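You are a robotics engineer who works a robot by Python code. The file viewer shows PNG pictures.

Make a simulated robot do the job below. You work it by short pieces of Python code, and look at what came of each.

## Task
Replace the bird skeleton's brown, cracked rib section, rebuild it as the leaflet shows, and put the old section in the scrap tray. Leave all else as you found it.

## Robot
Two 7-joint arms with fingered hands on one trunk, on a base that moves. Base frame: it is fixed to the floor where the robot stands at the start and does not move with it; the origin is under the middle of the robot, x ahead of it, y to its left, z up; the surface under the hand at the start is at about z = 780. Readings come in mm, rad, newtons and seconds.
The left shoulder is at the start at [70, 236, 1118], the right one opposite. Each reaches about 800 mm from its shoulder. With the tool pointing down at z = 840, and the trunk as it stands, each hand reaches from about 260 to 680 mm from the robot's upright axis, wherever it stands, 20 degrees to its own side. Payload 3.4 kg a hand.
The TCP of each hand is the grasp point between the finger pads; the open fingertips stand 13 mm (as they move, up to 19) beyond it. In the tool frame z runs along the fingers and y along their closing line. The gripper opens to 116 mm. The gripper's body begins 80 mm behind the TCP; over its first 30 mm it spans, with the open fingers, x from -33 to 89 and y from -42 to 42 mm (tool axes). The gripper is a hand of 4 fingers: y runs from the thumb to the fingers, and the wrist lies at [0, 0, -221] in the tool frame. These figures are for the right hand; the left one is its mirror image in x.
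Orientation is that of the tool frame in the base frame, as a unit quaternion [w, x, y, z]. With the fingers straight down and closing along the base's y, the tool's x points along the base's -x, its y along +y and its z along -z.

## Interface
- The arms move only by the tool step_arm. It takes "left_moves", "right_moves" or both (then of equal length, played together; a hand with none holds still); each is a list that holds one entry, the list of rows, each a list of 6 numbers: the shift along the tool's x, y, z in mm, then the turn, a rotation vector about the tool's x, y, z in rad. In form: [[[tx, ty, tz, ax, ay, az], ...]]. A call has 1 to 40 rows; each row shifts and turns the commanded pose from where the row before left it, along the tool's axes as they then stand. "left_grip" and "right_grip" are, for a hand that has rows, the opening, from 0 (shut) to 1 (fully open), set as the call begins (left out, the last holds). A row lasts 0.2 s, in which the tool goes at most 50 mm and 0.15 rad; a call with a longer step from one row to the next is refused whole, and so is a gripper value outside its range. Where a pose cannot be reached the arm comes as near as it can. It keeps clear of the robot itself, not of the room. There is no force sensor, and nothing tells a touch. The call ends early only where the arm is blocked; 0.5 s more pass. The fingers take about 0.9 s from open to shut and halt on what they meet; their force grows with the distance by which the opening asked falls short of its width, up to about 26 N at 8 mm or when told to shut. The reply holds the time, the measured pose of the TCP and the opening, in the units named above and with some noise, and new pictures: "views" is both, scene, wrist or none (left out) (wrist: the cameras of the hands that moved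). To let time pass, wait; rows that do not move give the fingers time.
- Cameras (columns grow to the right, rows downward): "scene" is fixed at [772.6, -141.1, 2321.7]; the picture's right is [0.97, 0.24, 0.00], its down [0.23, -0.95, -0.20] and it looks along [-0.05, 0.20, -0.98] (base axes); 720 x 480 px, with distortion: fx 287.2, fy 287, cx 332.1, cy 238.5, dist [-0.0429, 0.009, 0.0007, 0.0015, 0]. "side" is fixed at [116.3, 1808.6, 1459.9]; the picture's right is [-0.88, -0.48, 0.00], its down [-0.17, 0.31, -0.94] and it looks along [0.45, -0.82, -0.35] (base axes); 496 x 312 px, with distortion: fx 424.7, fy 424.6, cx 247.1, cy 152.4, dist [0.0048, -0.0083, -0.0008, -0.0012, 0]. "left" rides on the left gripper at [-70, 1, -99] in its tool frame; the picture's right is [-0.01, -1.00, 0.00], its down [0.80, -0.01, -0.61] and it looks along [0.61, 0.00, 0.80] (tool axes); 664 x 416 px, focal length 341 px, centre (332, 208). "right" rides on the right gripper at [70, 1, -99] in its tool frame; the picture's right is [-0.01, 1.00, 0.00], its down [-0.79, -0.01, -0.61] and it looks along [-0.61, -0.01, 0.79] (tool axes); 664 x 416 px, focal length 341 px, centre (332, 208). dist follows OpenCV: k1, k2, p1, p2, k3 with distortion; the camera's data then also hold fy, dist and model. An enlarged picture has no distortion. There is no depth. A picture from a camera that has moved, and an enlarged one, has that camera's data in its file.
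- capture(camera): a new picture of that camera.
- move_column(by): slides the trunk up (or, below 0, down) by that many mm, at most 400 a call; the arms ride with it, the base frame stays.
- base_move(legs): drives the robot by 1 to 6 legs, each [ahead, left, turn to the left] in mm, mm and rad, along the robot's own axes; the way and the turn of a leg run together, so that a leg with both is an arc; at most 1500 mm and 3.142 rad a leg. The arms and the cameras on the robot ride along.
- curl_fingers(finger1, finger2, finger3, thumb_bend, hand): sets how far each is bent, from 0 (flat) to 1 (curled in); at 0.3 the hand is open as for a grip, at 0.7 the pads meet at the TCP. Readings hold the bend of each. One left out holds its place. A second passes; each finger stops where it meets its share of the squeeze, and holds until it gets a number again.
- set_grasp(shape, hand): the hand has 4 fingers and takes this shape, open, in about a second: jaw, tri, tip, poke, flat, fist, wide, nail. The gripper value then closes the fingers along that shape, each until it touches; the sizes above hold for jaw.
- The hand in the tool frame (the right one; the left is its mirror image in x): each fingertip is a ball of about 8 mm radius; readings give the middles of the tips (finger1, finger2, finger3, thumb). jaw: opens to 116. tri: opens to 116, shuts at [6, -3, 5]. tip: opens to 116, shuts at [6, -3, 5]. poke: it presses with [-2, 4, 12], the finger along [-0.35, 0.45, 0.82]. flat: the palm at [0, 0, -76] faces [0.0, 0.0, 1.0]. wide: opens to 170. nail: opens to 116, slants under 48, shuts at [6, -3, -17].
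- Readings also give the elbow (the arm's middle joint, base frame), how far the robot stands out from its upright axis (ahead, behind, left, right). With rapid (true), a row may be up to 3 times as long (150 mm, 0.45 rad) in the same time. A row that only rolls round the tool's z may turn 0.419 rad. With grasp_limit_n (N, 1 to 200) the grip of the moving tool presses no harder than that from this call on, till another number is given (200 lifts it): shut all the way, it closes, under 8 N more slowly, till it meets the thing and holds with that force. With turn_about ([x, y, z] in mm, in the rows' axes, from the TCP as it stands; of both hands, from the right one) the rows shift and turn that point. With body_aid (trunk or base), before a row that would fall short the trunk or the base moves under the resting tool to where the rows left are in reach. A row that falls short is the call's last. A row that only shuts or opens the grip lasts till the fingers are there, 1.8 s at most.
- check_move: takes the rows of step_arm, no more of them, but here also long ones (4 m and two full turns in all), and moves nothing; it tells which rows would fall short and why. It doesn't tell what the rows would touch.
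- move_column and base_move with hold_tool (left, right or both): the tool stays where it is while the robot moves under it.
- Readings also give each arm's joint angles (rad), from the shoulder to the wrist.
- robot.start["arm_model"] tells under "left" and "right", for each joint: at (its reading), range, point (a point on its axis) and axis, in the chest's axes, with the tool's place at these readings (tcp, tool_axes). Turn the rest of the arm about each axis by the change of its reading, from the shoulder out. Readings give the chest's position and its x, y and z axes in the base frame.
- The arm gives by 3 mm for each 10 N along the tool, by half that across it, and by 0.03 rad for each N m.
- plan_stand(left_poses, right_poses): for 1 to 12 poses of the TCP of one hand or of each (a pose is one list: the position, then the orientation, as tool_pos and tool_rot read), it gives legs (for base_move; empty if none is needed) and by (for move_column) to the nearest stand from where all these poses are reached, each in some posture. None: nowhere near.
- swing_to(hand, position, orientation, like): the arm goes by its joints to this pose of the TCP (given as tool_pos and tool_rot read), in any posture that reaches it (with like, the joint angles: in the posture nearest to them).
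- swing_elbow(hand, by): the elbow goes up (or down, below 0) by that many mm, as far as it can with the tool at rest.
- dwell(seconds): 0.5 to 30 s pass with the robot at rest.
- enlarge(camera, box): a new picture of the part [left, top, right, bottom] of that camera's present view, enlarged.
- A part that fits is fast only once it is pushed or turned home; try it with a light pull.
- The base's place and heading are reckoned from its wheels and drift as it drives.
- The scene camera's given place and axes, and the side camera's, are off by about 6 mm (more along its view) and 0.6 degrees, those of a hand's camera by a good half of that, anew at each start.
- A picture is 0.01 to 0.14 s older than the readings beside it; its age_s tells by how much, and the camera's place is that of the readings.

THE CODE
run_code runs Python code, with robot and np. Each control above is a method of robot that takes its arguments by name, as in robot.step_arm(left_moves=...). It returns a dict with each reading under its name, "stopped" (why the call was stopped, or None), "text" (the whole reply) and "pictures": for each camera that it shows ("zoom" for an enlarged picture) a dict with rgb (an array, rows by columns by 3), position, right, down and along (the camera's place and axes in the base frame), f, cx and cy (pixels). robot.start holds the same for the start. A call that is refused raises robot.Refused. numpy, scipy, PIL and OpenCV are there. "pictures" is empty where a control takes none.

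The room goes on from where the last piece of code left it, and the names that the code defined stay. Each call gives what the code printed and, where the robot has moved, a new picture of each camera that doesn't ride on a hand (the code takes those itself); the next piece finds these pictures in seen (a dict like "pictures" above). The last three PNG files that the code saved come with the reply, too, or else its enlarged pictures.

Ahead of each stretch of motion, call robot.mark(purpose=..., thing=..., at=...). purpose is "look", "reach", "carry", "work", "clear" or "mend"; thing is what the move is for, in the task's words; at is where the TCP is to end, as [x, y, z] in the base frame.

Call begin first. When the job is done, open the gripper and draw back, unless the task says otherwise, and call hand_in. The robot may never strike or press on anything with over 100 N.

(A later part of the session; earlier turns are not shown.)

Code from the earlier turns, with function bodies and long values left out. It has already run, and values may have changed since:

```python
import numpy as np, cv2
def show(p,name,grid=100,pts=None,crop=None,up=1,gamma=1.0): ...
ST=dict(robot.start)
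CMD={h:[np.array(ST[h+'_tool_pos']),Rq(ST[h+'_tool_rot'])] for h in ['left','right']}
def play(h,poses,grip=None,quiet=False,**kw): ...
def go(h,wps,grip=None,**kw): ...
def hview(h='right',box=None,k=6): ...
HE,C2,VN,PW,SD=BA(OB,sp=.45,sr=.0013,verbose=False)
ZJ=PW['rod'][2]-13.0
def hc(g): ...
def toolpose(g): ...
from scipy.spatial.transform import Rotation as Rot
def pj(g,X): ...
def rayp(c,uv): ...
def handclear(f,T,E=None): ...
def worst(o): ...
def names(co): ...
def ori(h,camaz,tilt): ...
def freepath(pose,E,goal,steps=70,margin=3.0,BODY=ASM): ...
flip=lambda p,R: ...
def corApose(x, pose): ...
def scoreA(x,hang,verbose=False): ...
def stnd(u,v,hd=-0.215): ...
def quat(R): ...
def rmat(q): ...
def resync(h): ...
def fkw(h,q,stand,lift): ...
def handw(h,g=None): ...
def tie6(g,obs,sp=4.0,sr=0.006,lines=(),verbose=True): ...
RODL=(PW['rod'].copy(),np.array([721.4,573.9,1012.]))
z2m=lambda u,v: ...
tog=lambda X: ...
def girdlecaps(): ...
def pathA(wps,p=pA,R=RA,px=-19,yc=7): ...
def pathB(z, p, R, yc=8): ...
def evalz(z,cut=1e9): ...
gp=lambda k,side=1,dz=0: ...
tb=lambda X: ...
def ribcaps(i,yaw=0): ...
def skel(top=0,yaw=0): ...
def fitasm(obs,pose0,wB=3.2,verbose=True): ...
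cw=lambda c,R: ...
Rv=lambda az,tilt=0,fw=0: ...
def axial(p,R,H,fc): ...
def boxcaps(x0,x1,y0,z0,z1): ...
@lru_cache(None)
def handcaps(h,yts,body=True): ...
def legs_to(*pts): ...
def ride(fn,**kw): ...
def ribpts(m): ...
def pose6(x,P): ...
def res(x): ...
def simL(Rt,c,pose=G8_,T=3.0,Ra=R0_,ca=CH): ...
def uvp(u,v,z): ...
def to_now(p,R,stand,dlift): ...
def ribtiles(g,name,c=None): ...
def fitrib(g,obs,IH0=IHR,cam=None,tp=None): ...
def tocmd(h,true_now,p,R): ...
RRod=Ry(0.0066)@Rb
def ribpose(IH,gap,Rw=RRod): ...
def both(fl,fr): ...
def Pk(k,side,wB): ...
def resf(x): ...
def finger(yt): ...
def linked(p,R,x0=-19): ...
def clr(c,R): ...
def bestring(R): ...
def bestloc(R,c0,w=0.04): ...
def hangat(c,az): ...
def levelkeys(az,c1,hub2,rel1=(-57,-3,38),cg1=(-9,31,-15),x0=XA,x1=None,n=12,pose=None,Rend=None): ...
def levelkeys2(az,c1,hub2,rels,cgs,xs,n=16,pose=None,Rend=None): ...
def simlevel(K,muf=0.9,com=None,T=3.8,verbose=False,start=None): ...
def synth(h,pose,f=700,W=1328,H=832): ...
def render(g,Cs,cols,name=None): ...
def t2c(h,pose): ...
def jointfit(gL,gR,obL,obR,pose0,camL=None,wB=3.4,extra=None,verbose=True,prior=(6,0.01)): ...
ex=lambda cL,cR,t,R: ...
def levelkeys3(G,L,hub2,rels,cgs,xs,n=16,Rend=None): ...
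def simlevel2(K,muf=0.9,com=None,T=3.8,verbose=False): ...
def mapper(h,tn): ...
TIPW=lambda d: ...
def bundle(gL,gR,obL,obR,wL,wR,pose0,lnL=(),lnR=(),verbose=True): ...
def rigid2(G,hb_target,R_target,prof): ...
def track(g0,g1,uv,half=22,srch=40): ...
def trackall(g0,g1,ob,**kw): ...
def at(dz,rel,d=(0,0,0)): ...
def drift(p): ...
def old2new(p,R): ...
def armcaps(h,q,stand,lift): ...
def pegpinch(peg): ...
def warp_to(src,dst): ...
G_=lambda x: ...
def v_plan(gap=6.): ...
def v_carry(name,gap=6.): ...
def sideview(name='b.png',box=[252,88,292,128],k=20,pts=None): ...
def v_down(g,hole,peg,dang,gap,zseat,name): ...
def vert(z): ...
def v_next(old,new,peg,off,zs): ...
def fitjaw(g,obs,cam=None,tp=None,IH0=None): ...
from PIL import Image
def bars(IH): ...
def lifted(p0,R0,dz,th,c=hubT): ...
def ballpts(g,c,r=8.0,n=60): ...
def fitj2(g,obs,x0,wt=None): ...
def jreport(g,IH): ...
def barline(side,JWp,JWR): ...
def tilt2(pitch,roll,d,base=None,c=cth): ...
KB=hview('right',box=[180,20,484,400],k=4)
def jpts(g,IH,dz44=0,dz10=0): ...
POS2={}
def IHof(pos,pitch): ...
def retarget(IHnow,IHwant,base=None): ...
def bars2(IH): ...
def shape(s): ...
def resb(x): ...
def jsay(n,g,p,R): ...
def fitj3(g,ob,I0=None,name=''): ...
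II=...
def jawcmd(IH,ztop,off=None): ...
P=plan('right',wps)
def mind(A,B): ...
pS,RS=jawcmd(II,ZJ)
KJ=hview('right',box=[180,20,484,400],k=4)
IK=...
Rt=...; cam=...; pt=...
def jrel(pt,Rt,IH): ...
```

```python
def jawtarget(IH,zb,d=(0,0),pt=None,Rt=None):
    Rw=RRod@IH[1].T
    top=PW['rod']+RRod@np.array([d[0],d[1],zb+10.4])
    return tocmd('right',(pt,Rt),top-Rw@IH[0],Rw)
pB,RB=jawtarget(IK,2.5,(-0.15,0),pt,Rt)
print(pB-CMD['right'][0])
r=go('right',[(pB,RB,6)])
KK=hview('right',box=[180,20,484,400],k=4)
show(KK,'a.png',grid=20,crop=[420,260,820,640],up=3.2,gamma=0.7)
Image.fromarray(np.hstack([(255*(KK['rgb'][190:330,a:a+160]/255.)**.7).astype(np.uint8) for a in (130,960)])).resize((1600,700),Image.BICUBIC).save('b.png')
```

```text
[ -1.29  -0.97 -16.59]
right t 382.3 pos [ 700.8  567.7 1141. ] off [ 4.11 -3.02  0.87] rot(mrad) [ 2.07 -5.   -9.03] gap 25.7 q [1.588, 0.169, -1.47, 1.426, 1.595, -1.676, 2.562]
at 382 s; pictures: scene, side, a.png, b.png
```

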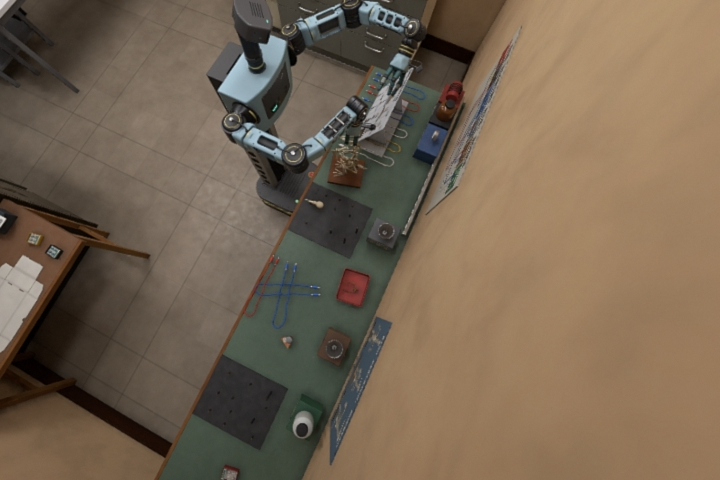

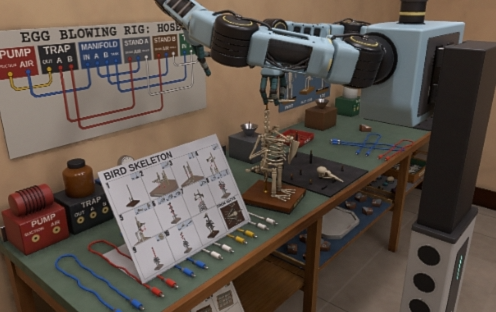

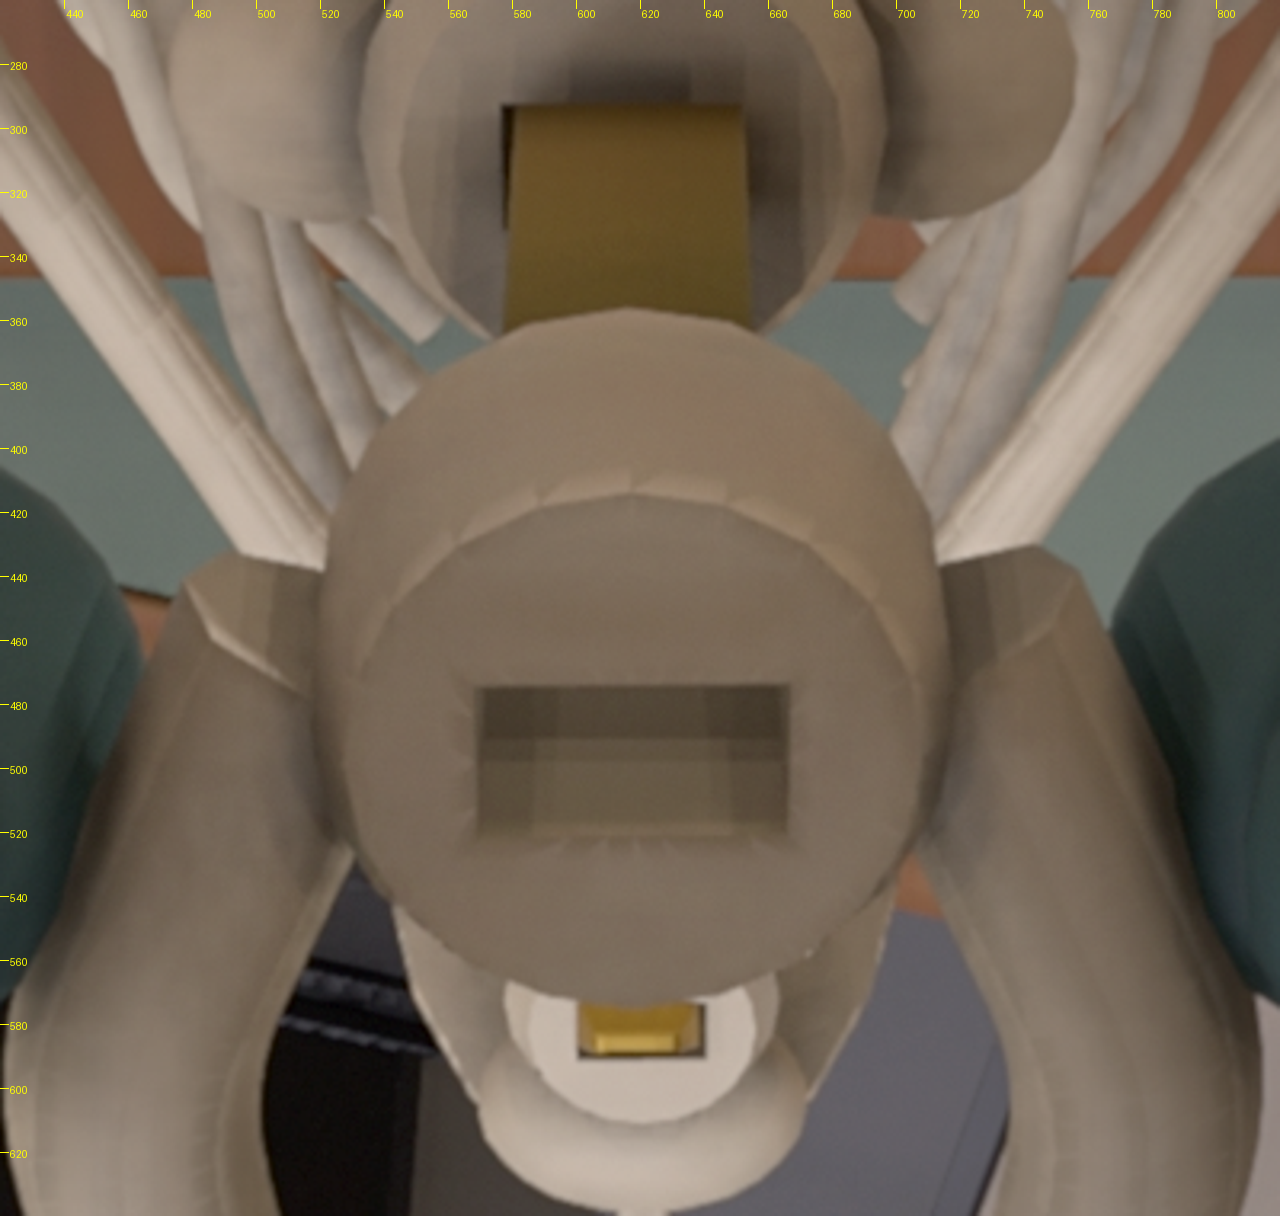

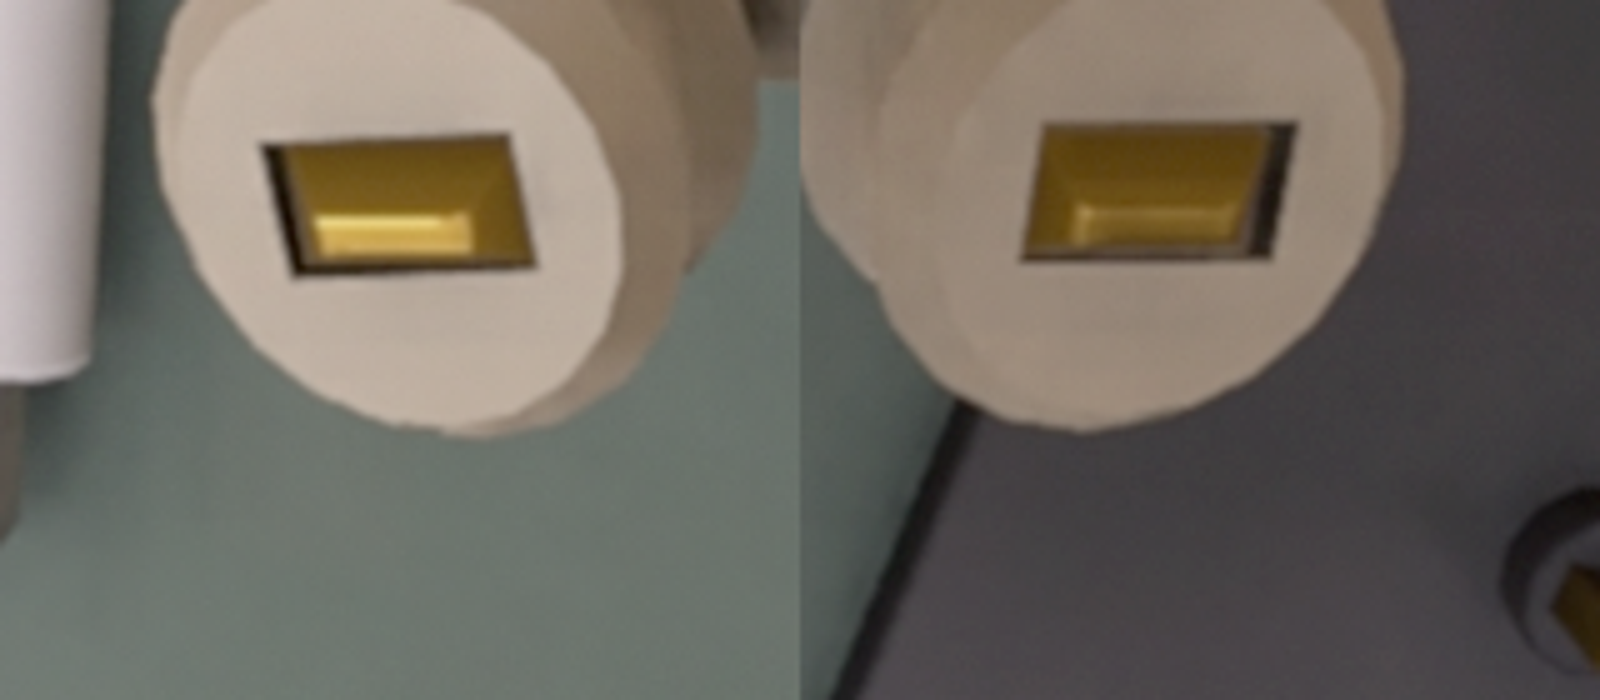

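```python
camJ=cam
def onplane(cam,uv,z):
    o,d=np.array(cam['position']),rayp(cam,uv)
    d=np.array(d[1] if isinstance(d,tuple) else d); return o+d*(z-o[2])/d[2]
# carry the tie points over as seen in the last picture
V1b=min([TIPW((1.75,0,z)) for z in np.arange(-27,-20,0.05)],key=lambda X:abs(pj(camJ,X)[1]-252.0)); V1b=onplane(camJ,(621.0,252.0),V1b[2]); print(V1b)
wL=onplane(camJ,(233.2,207.3),PW['wingL'][2]); wR=onplane(camJ,(1006.7,194.3),PW['wingR'][2])
cam,(pt,Rt)=tie6(KK,[(wL,208.6,237.0),(wR,1031.6,234.8),(V1b,616.5,292.6)],lines=[(RODL,616.2,350)])
jrel(pt,Rt,IK)
print(pj(cam,PW['stern']))
```

```text
[ 723.77  573.93 1104.14]
tie [ 0.1  7.8 -0.5] [ 0.04 -0.    0.05] res [ 0.2  0.2 -0.2 -0.2 -0.  -0.1 -0.2  0.   2.  -0.4  0.2 -0.   0.2] tool [ 699.2  576.2 1140.5] tool-cmd [2.5 5.5 0.3]
top [-1.19 -0.23 13.41] bottom [-1.2  -0.22  3.01] rot deg [ 0.03  0.05 -0.23]
[621.61 584.99]
at 382 s; pictures: none, as the robot has not moved
```

```python
Q=[jawtarget(IK,zb,(-0.2,0),pt,Rt) for zb in (2.4,1.4,0,-1.8,-3.8)]
Q=[(p,CMD['right'][1]) if False else (p,R) for p,R in Q]
print([np.round(p-CMD['right'][0],2) for p,R in Q])
r=play('right',Q)
KL=hview('right',box=[180,20,484,400],k=4)
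show(KL,'a.png',grid=20,crop=[420,260,820,640],up=3.2,gamma=0.7)
```

```text
[array([ 0.97,  0.17, -0.64]), array([ 0.96,  0.17, -1.64]), array([ 0.95,  0.17, -3.04]), array([ 0.94,  0.17, -4.84]), array([ 0.92,  0.17, -6.83])]
right t 383.6 pos [ 700.3  567.7 1134. ] off [ 2.69 -3.19  0.71] rot(mrad) [ 2.59 -2.09 -5.12] gap 25.7 q [1.578, 0.166, -1.477, 1.421, 1.587, -1.667, 2.552]
at 384 s; pictures: scene, side, a.png
```

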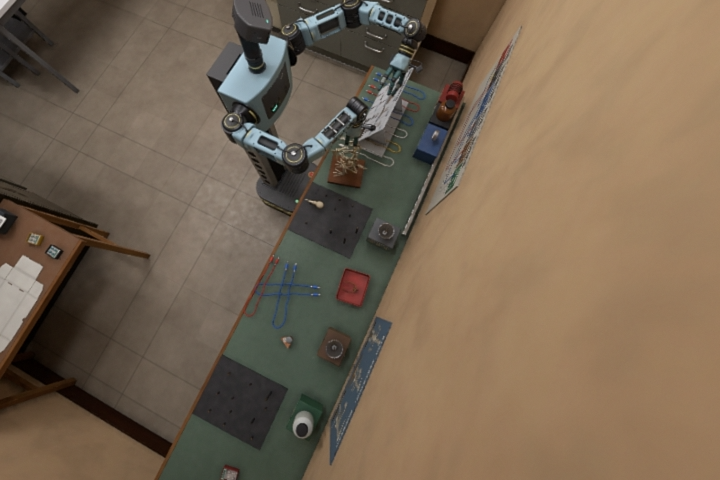

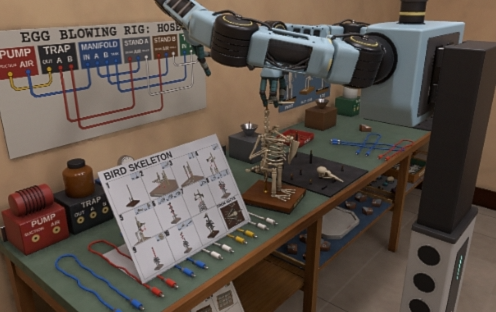

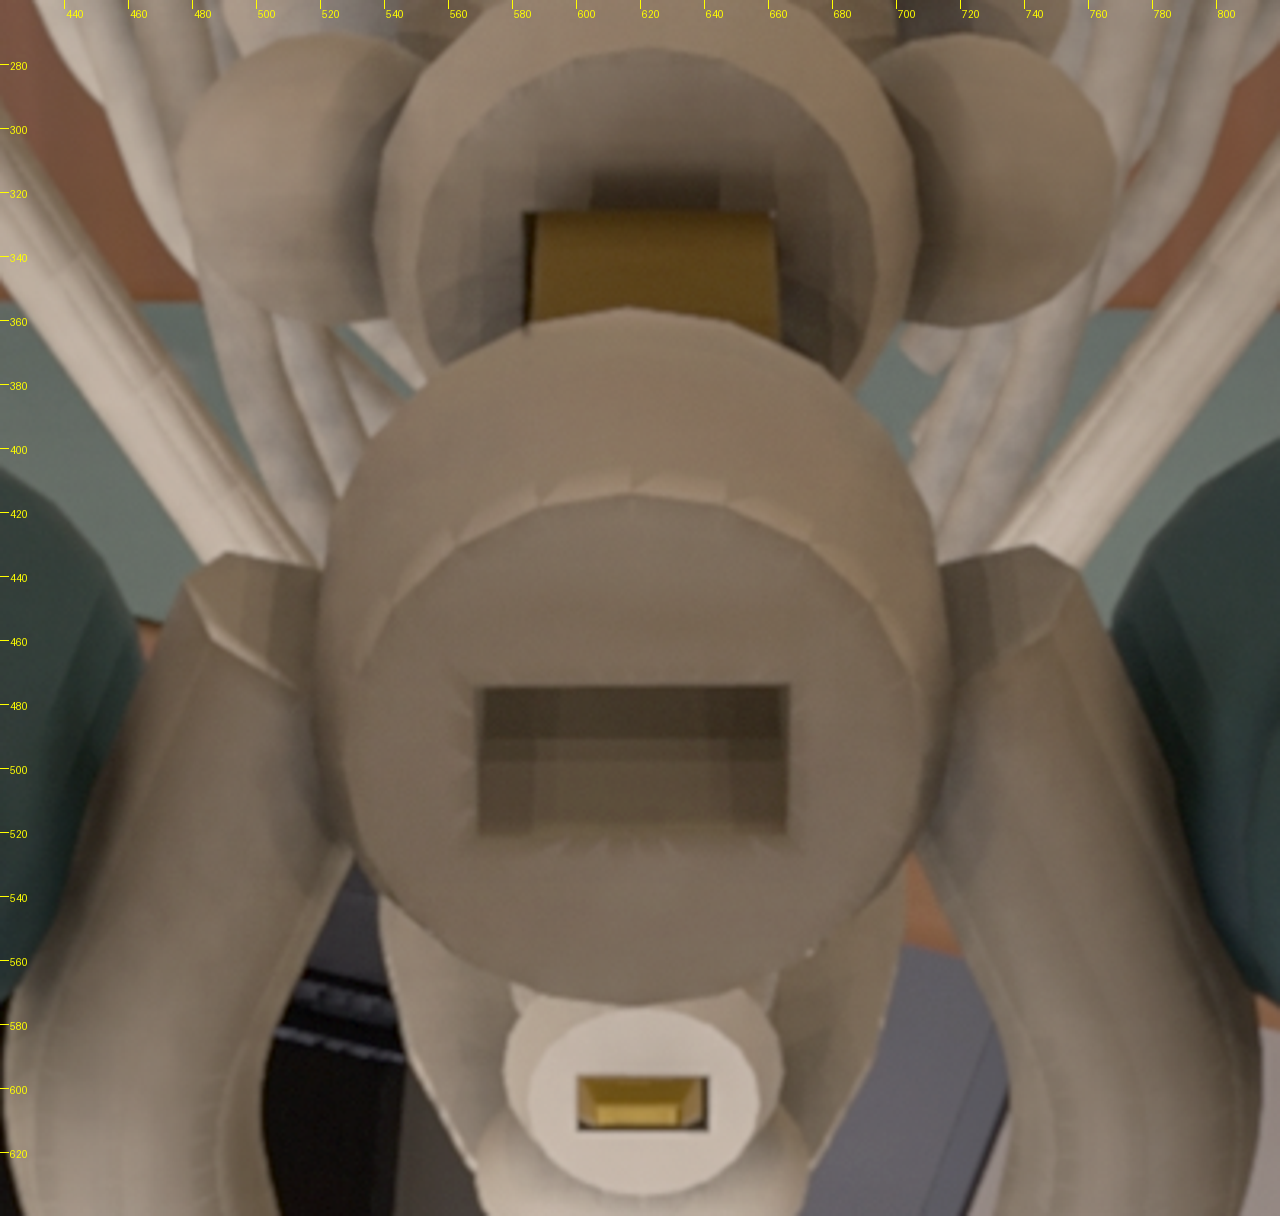

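```python
stW=onplane(cam,(618.5,585.5),PW['stern'][2])
Image.fromarray(np.hstack([(255*(KL['rgb'][190:330,a:a+160]/255.)**.7).astype(np.uint8) for a in (130,960)])).resize((1600,700),Image.BICUBIC).save('b.png')
camK=cam
cam,(pt,Rt)=tie6(KL,[(V1b,623.5,326.0),(stW,619.0,607.5)],lines=[(RODL,624.2,355)])
jrel(pt,Rt,IK); print(pj(cam,wL),pj(cam,wR))
```

```text
tie [ 1.  8. -0.] [ 0.02  0.   -0.02] res [ 0.  -0.1  0.1  0.1 -0.3  0.3  2.  -0.   0.1  0.  -0. ] tool [ 700.   576.8 1133.9] tool-cmd [2.4 5.9 0.6]
top [-0.26  0.48  6.82] bottom [-0.29  0.48 -3.58] rot deg [0.   0.15 0.11]
[203.03 255.32] [1044.26  256.35]
at 384 s; pictures: b.png
```

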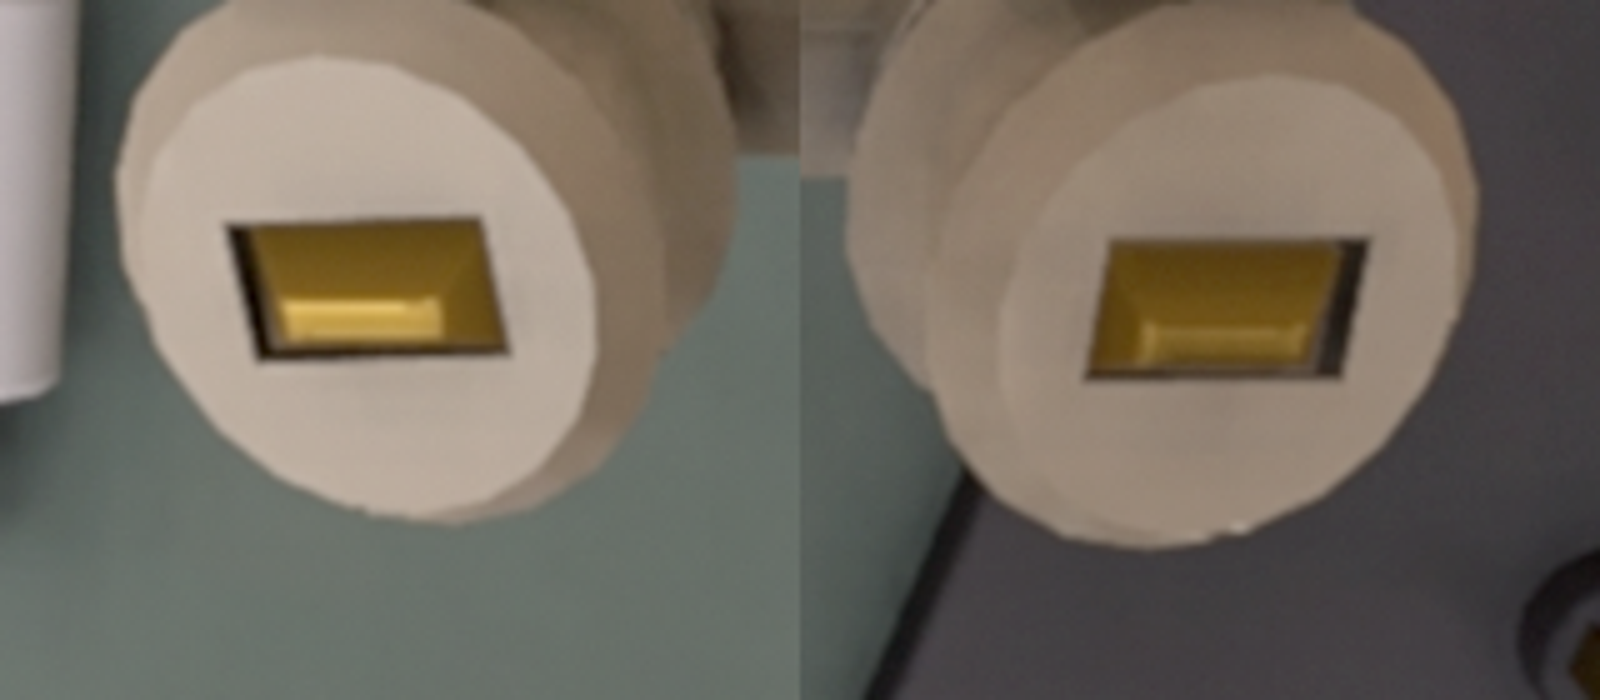

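```python
Q=[jawtarget(IK,zb,(-0.2,0.05),pt,Rt) for zb in (-4.6,-6.6,-9,-11.6)]
print([np.round(p-CMD['right'][0],2) for p,R in Q])
r=play('right',Q)
KM=hview('right',box=[180,20,484,400],k=4)
show(KM,'a.png',grid=20,crop=[420,260,820,640],up=3.2,gamma=0.7)
```

```text
[array([ 0.08, -0.39, -1.08]), array([ 0.06, -0.39, -3.08]), array([ 0.05, -0.39, -5.48]), array([ 0.03, -0.39, -8.08])]
right t 384.7 pos [ 700.7  567.4 1125.6] off [ 3.06 -3.1   0.39] rot(mrad) [ 2.6   0.52 -3.23] gap 25.7 q [1.564, 0.166, -1.484, 1.421, 1.574, -1.655, 2.55]
at 385 s; pictures: scene, side, a.png
```

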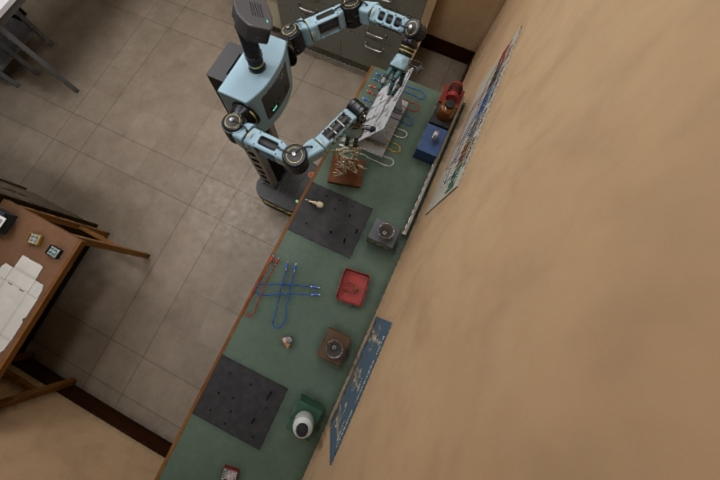

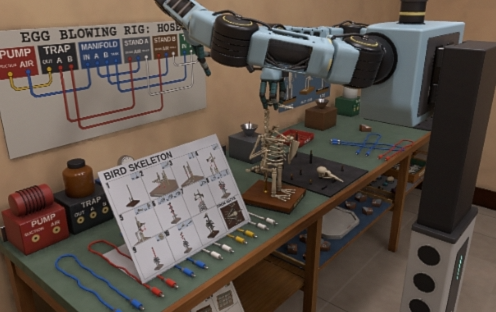

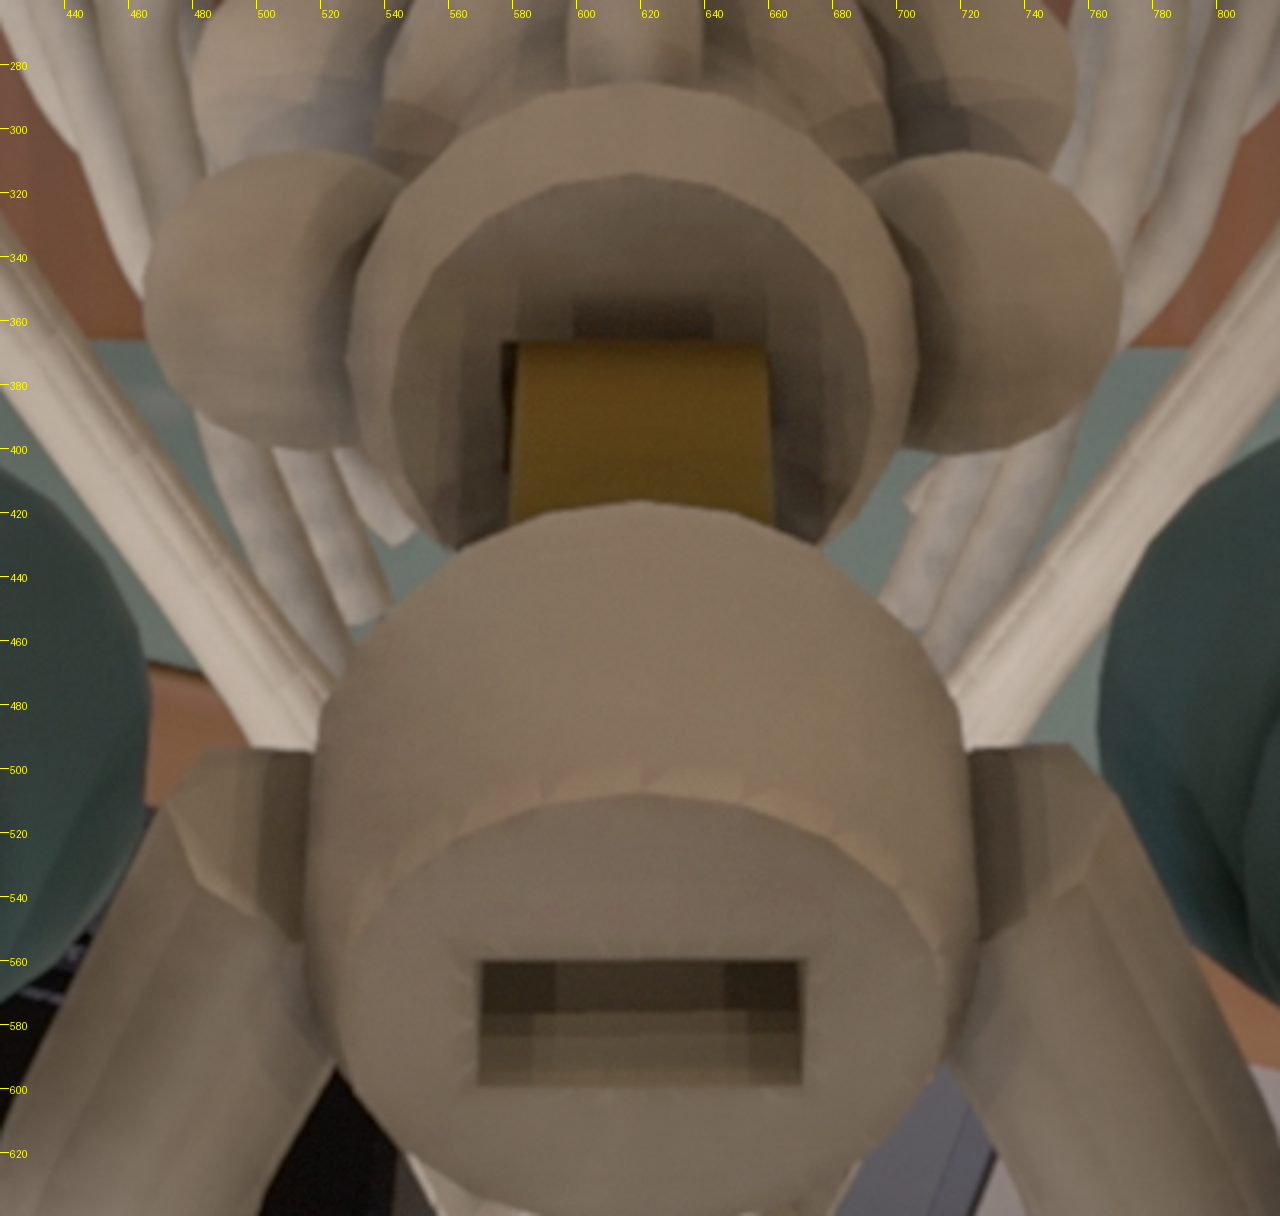

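```python
show(KM,'a.png')
Image.fromarray(np.hstack([(255*(KM['rgb'][210:350,a:a+160]/255.)**.7).astype(np.uint8) for a in (110,980)])).resize((1600,700),Image.BICUBIC).save('b.png')
sideview('c.png',box=[252,92,292,122],k=24)
```

```text
at 385 s; pictures: a.png, b.png, c.png
```

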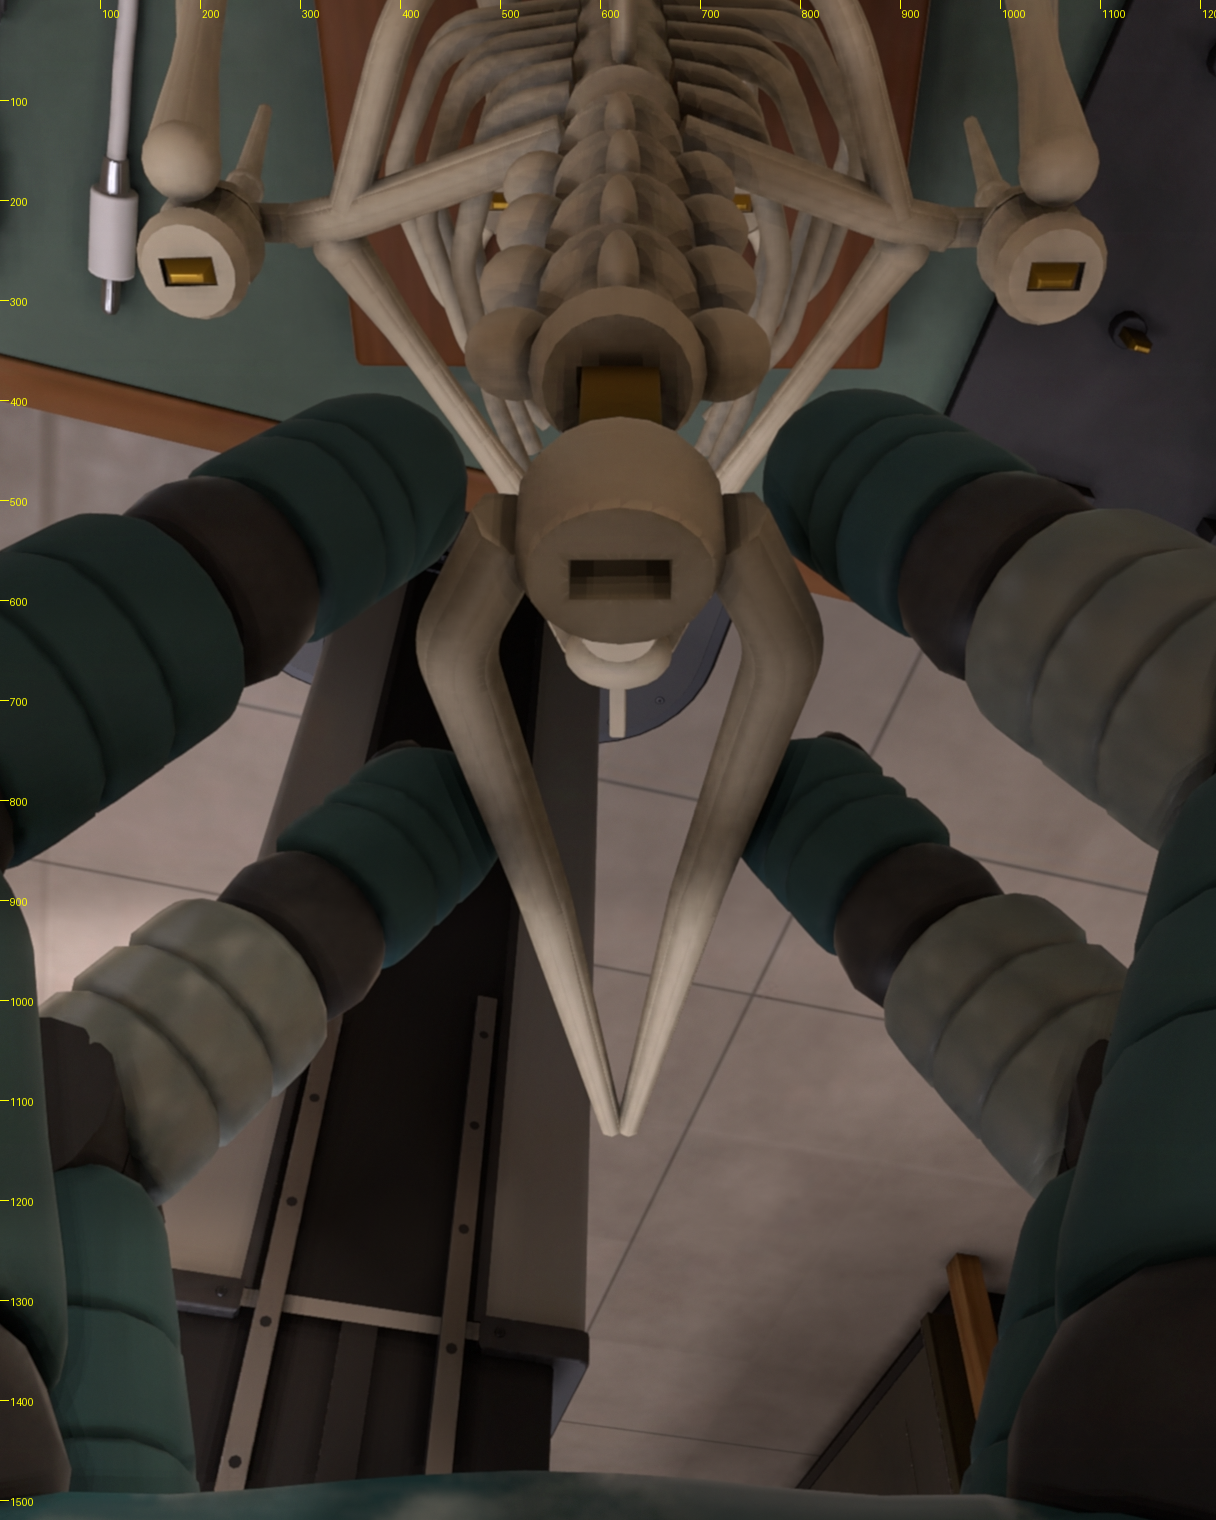

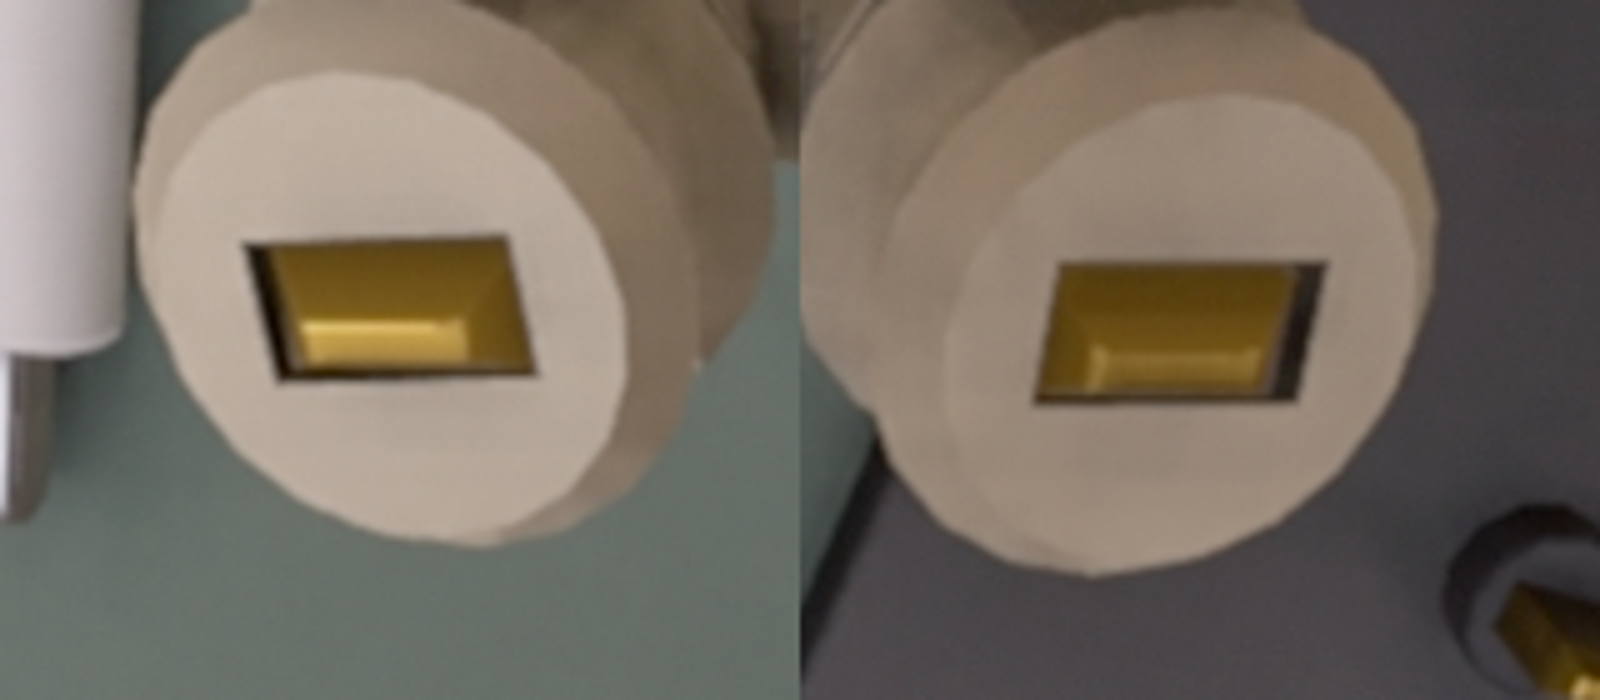

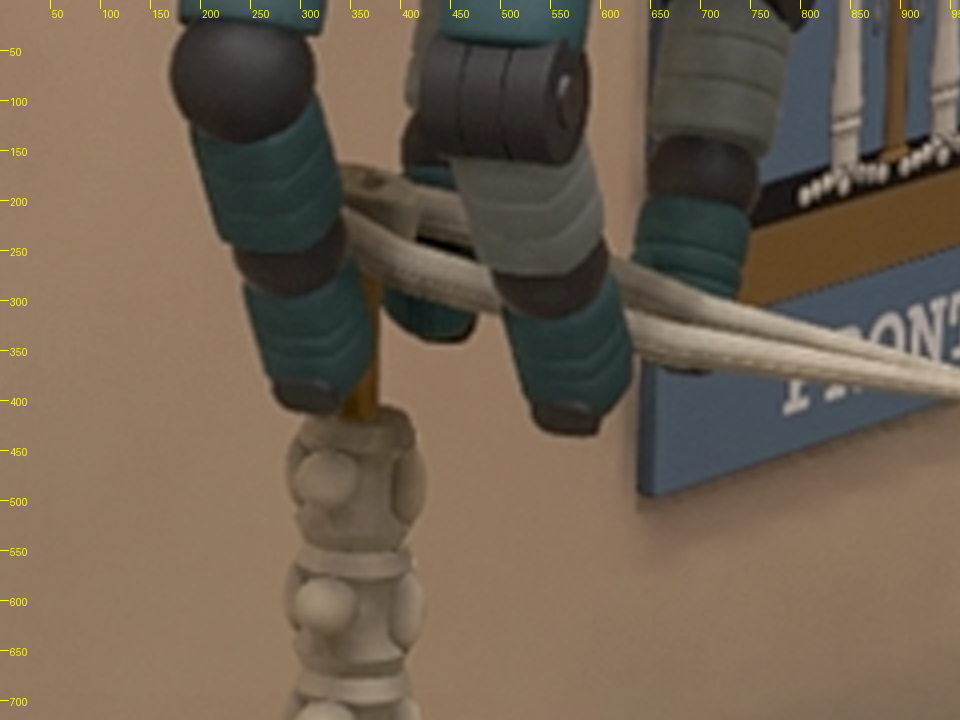

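```python
IM=fitj3(KM,dict(bl=(568.5,559.7),br=(671,559.5),fl=(569,599),fr=(670.5,598.7),vL=(472.5,512),vR=(769,508),uL=(487,494),uR=(754.5,492.5),tL=(611,1132),tR=(628,1132)),name='KM')
cam,(pt,Rt)=tie6(KM,[(wL,110+384/5,210+340/5),(wR,980+(1175-800)/5,210+367/5),(V1b,620,366.8)],lines=[(RODL,620.6,410)])
jrel(pt,Rt,IM)
top=pt+Rt@IM[0]; Rj=Rt@IM[1]
print('rod tip in jaw',Rj.T@(PW['rod']-top))
# hub height from the low view
cB=hc(KB); tB_=toolpose(KB); IB=POS2['KB']
for h in (8,9,10,10.4,11,12):
    print(h,[np.round(pj(cB,tB_[0]+tB_[1]@(IB[0]+IB[1]@np.array([r_,0,-h]))),1) for r_ in (6.2,6.8)])
print([np.round(pj(cB,tB_[0]+tB_[1]@(IB[0]+IB[1]@np.array([r_,0,0]))),1) for r_ in (6.2,6.8)])
```

```text
res [ 0.5  0.6  0.5  0.5  1.8  0.3 -0.9  0.4 -0.6 -2.  -1.1  0.4 -0.7 -1.  -0.3 -0.4 -0.7  0.2  1.1  0.1]
KM [ 19.03   3.58 -10.44] [-0.5 13.2  0.2] world [ 718.9  565.8 1135.6] pitch down 11.9 roll 0.2
nearL [14.3 -7.7 -4.3]; nearR [14.2 14.9 -4.4]; farL [-22.7  -5.4   4.1]; farR [-22.8  12.3   4. ]; 
tie [ 1.1  7.9 -0.1] [0.03 0.   0.14] res [ 0.   0.5  0.1 -0.3 -0.  -0.2 -0.3  0.3  2.  -0.   0.2  0.   0.4] tool [ 700.6  576.5 1125.6] tool-cmd [2.9 6.  0.4]
top [-2.22 -0.1   6.74] bottom [-0.01 -0.07 -3.43] rot deg [  0.23 -12.29  -0.22]
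rod tip in jaw [ 0.74  0.08 -7.05]
8 [array([584.1, 492. ]), array([583.8, 489.2])]
9 [array([583., 480.]), array([582.7, 477.2])]
10 [array([581.9, 468.1]), array([581.6, 465.3])]
10.4 [array([581.4, 463.4]), array([581.1, 460.5])]
11 [array([580.8, 456.2]), array([580.5, 453.3])]
12 [array([579.7, 444.4]), array([579.4, 441.4])]
[array([593. , 588.9]), array([592.7, 586.7])]
at 385 s; pictures: none, as the robot has not moved
```

```python
p0,R0=CMD['right']
Q=[]
for s in (0.4,0.8,1.0):
    p,R=lifted(p0,R0,0.3*s,-3.5*s,c=np.array([-19,3.4,4.2])); Q.append((p+np.array([-0.7*s,0,0]),R))
robot.mark(purpose='work',thing='jaw',at=[float(x) for x in Q[-1][0]])
r=play('right',Q)
KN=hview('right',box=[180,20,484,400],k=4)
show(KN,'a.png')
```

```text
right t 385.7 pos [ 699.5  566.9 1124.2] off [ 2.36 -3.62 -0.14] rot(mrad) [ 0.15 -4.59 -1.48] gap 25.7 q [1.559, 0.134, -1.48, 1.349, 1.607, -1.689, 2.515]
at 386 s; pictures: scene, side, a.png
```

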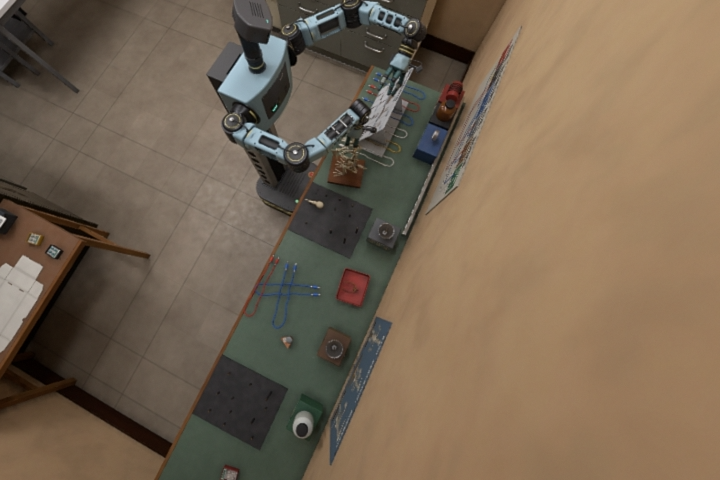

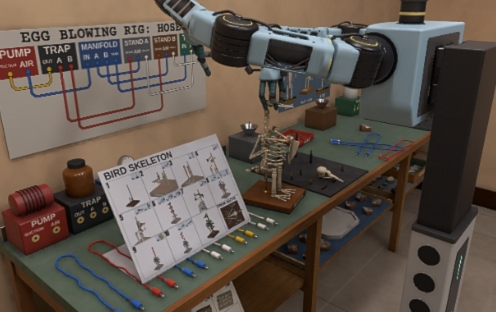

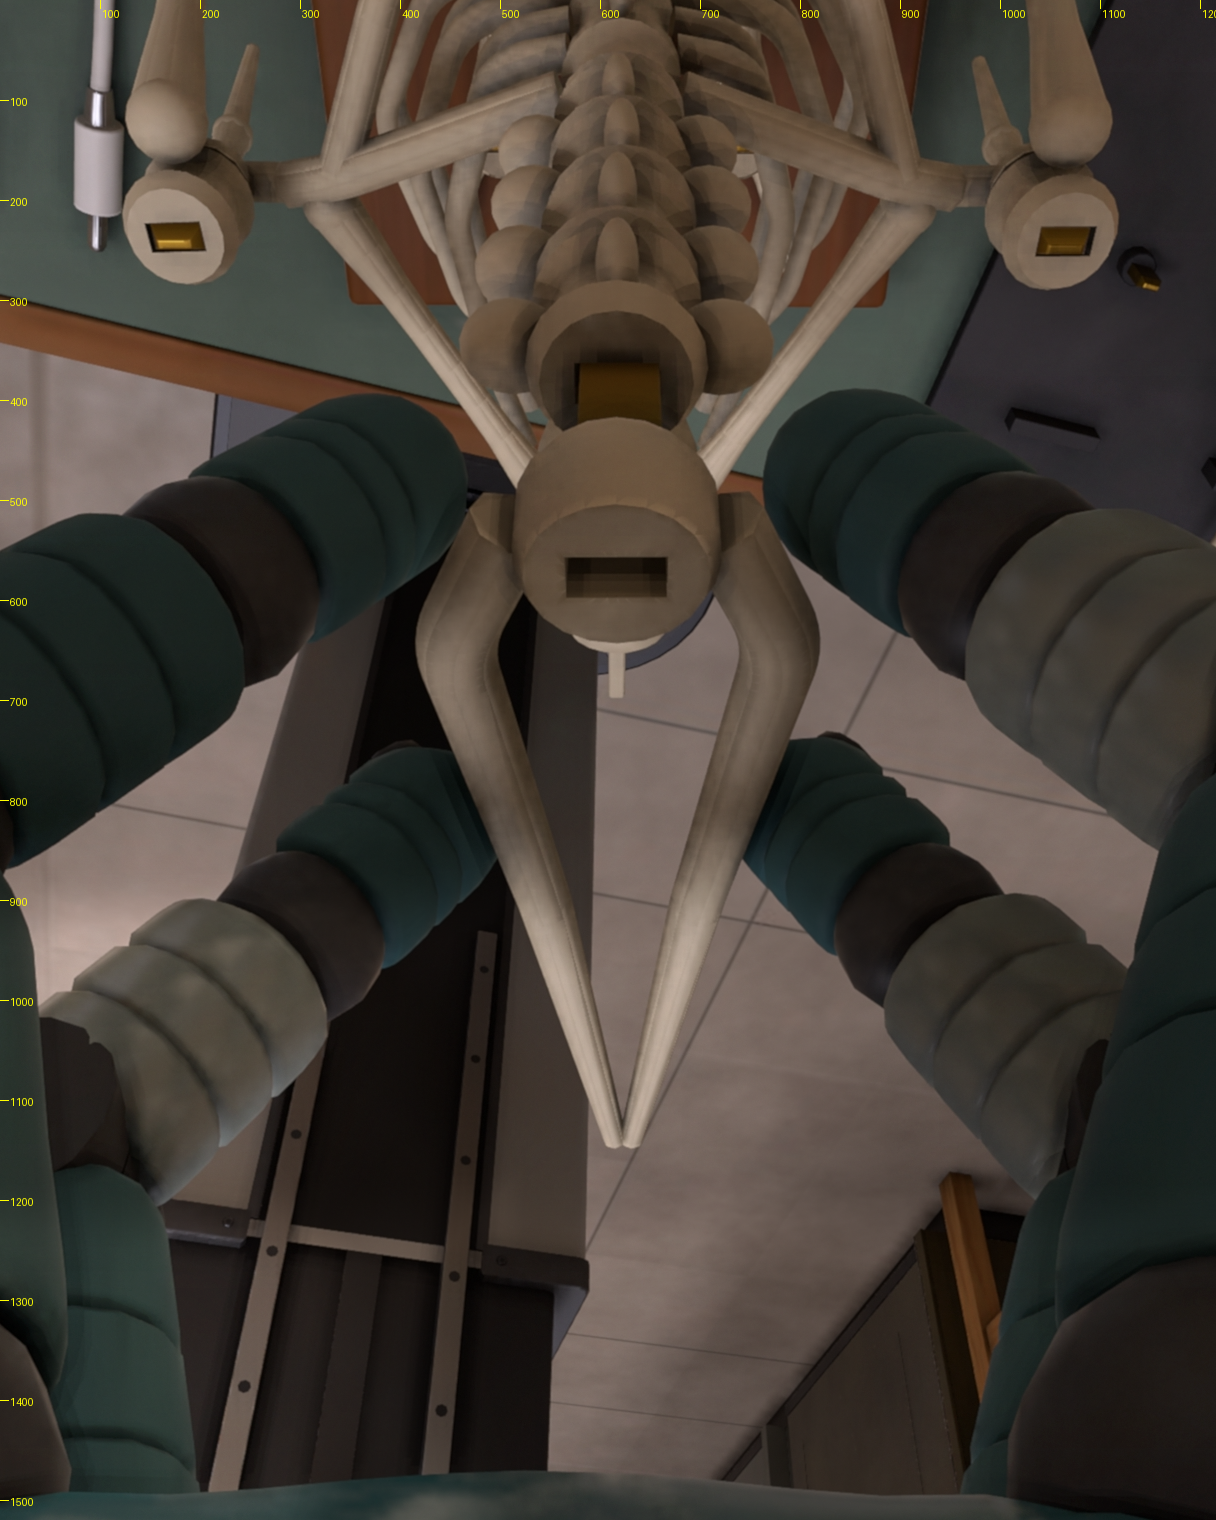

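```python
show(KN,'a.png',grid=20,crop=[420,300,820,680],up=3.2,gamma=0.6)
IN=fitj3(KN,dict(bl=(565.3,557.5),br=(667.5,557.3),fl=(566,598),fr=(667,597.5),vL=(470,511),vR=(765.5,508),uL=(484,493),uR=(751,492),tL=(613,1144),tR=(632,1144)),I0=IM,name='KN')
cam,(pt,Rt)=tie6(KN,[(wL,174,241.5),(wR,1068,247),(V1b,619,363.5)],lines=[(RODL,619.3,410)])
jrel(pt,Rt,IN)
```

```text
res [ 0.1  0.8  0.2  0.7  1.7 -0.1 -0.6  0.3 -0.5 -2.  -0.9 -0.3 -0.2 -0.4 -0.  -0.3 -0.1  0.2  0.3  0.2]
KN [ 19.03   3.33 -10.19] [-1.  12.  -0.1] world [ 719.2  565.7 1133.3] pitch down 7.4 roll -0.4
nearL [14.2 -7.9 -4. ]; nearR [14.2 14.7 -4.4]; farL [-23.   -5.3   3.6]; farR [-23.   12.4   3.3]; 
tie [ 0.9  8.3 -0.7] [0.07 0.01 0.11] res [ 0.   0.6 -0.3 -0.3  0.1 -0.4 -0.1  0.2  2.1 -0.4  0.4  0.1  0.3] tool [ 700.1  576.5 1124.1] tool-cmd [ 3.   6.  -0.3]
top [-2.16  0.17  3.86] bottom [-0.75  0.11 -6.44] rot deg [-0.33 -7.81  0.14]
at 386 s; pictures: a.png
```

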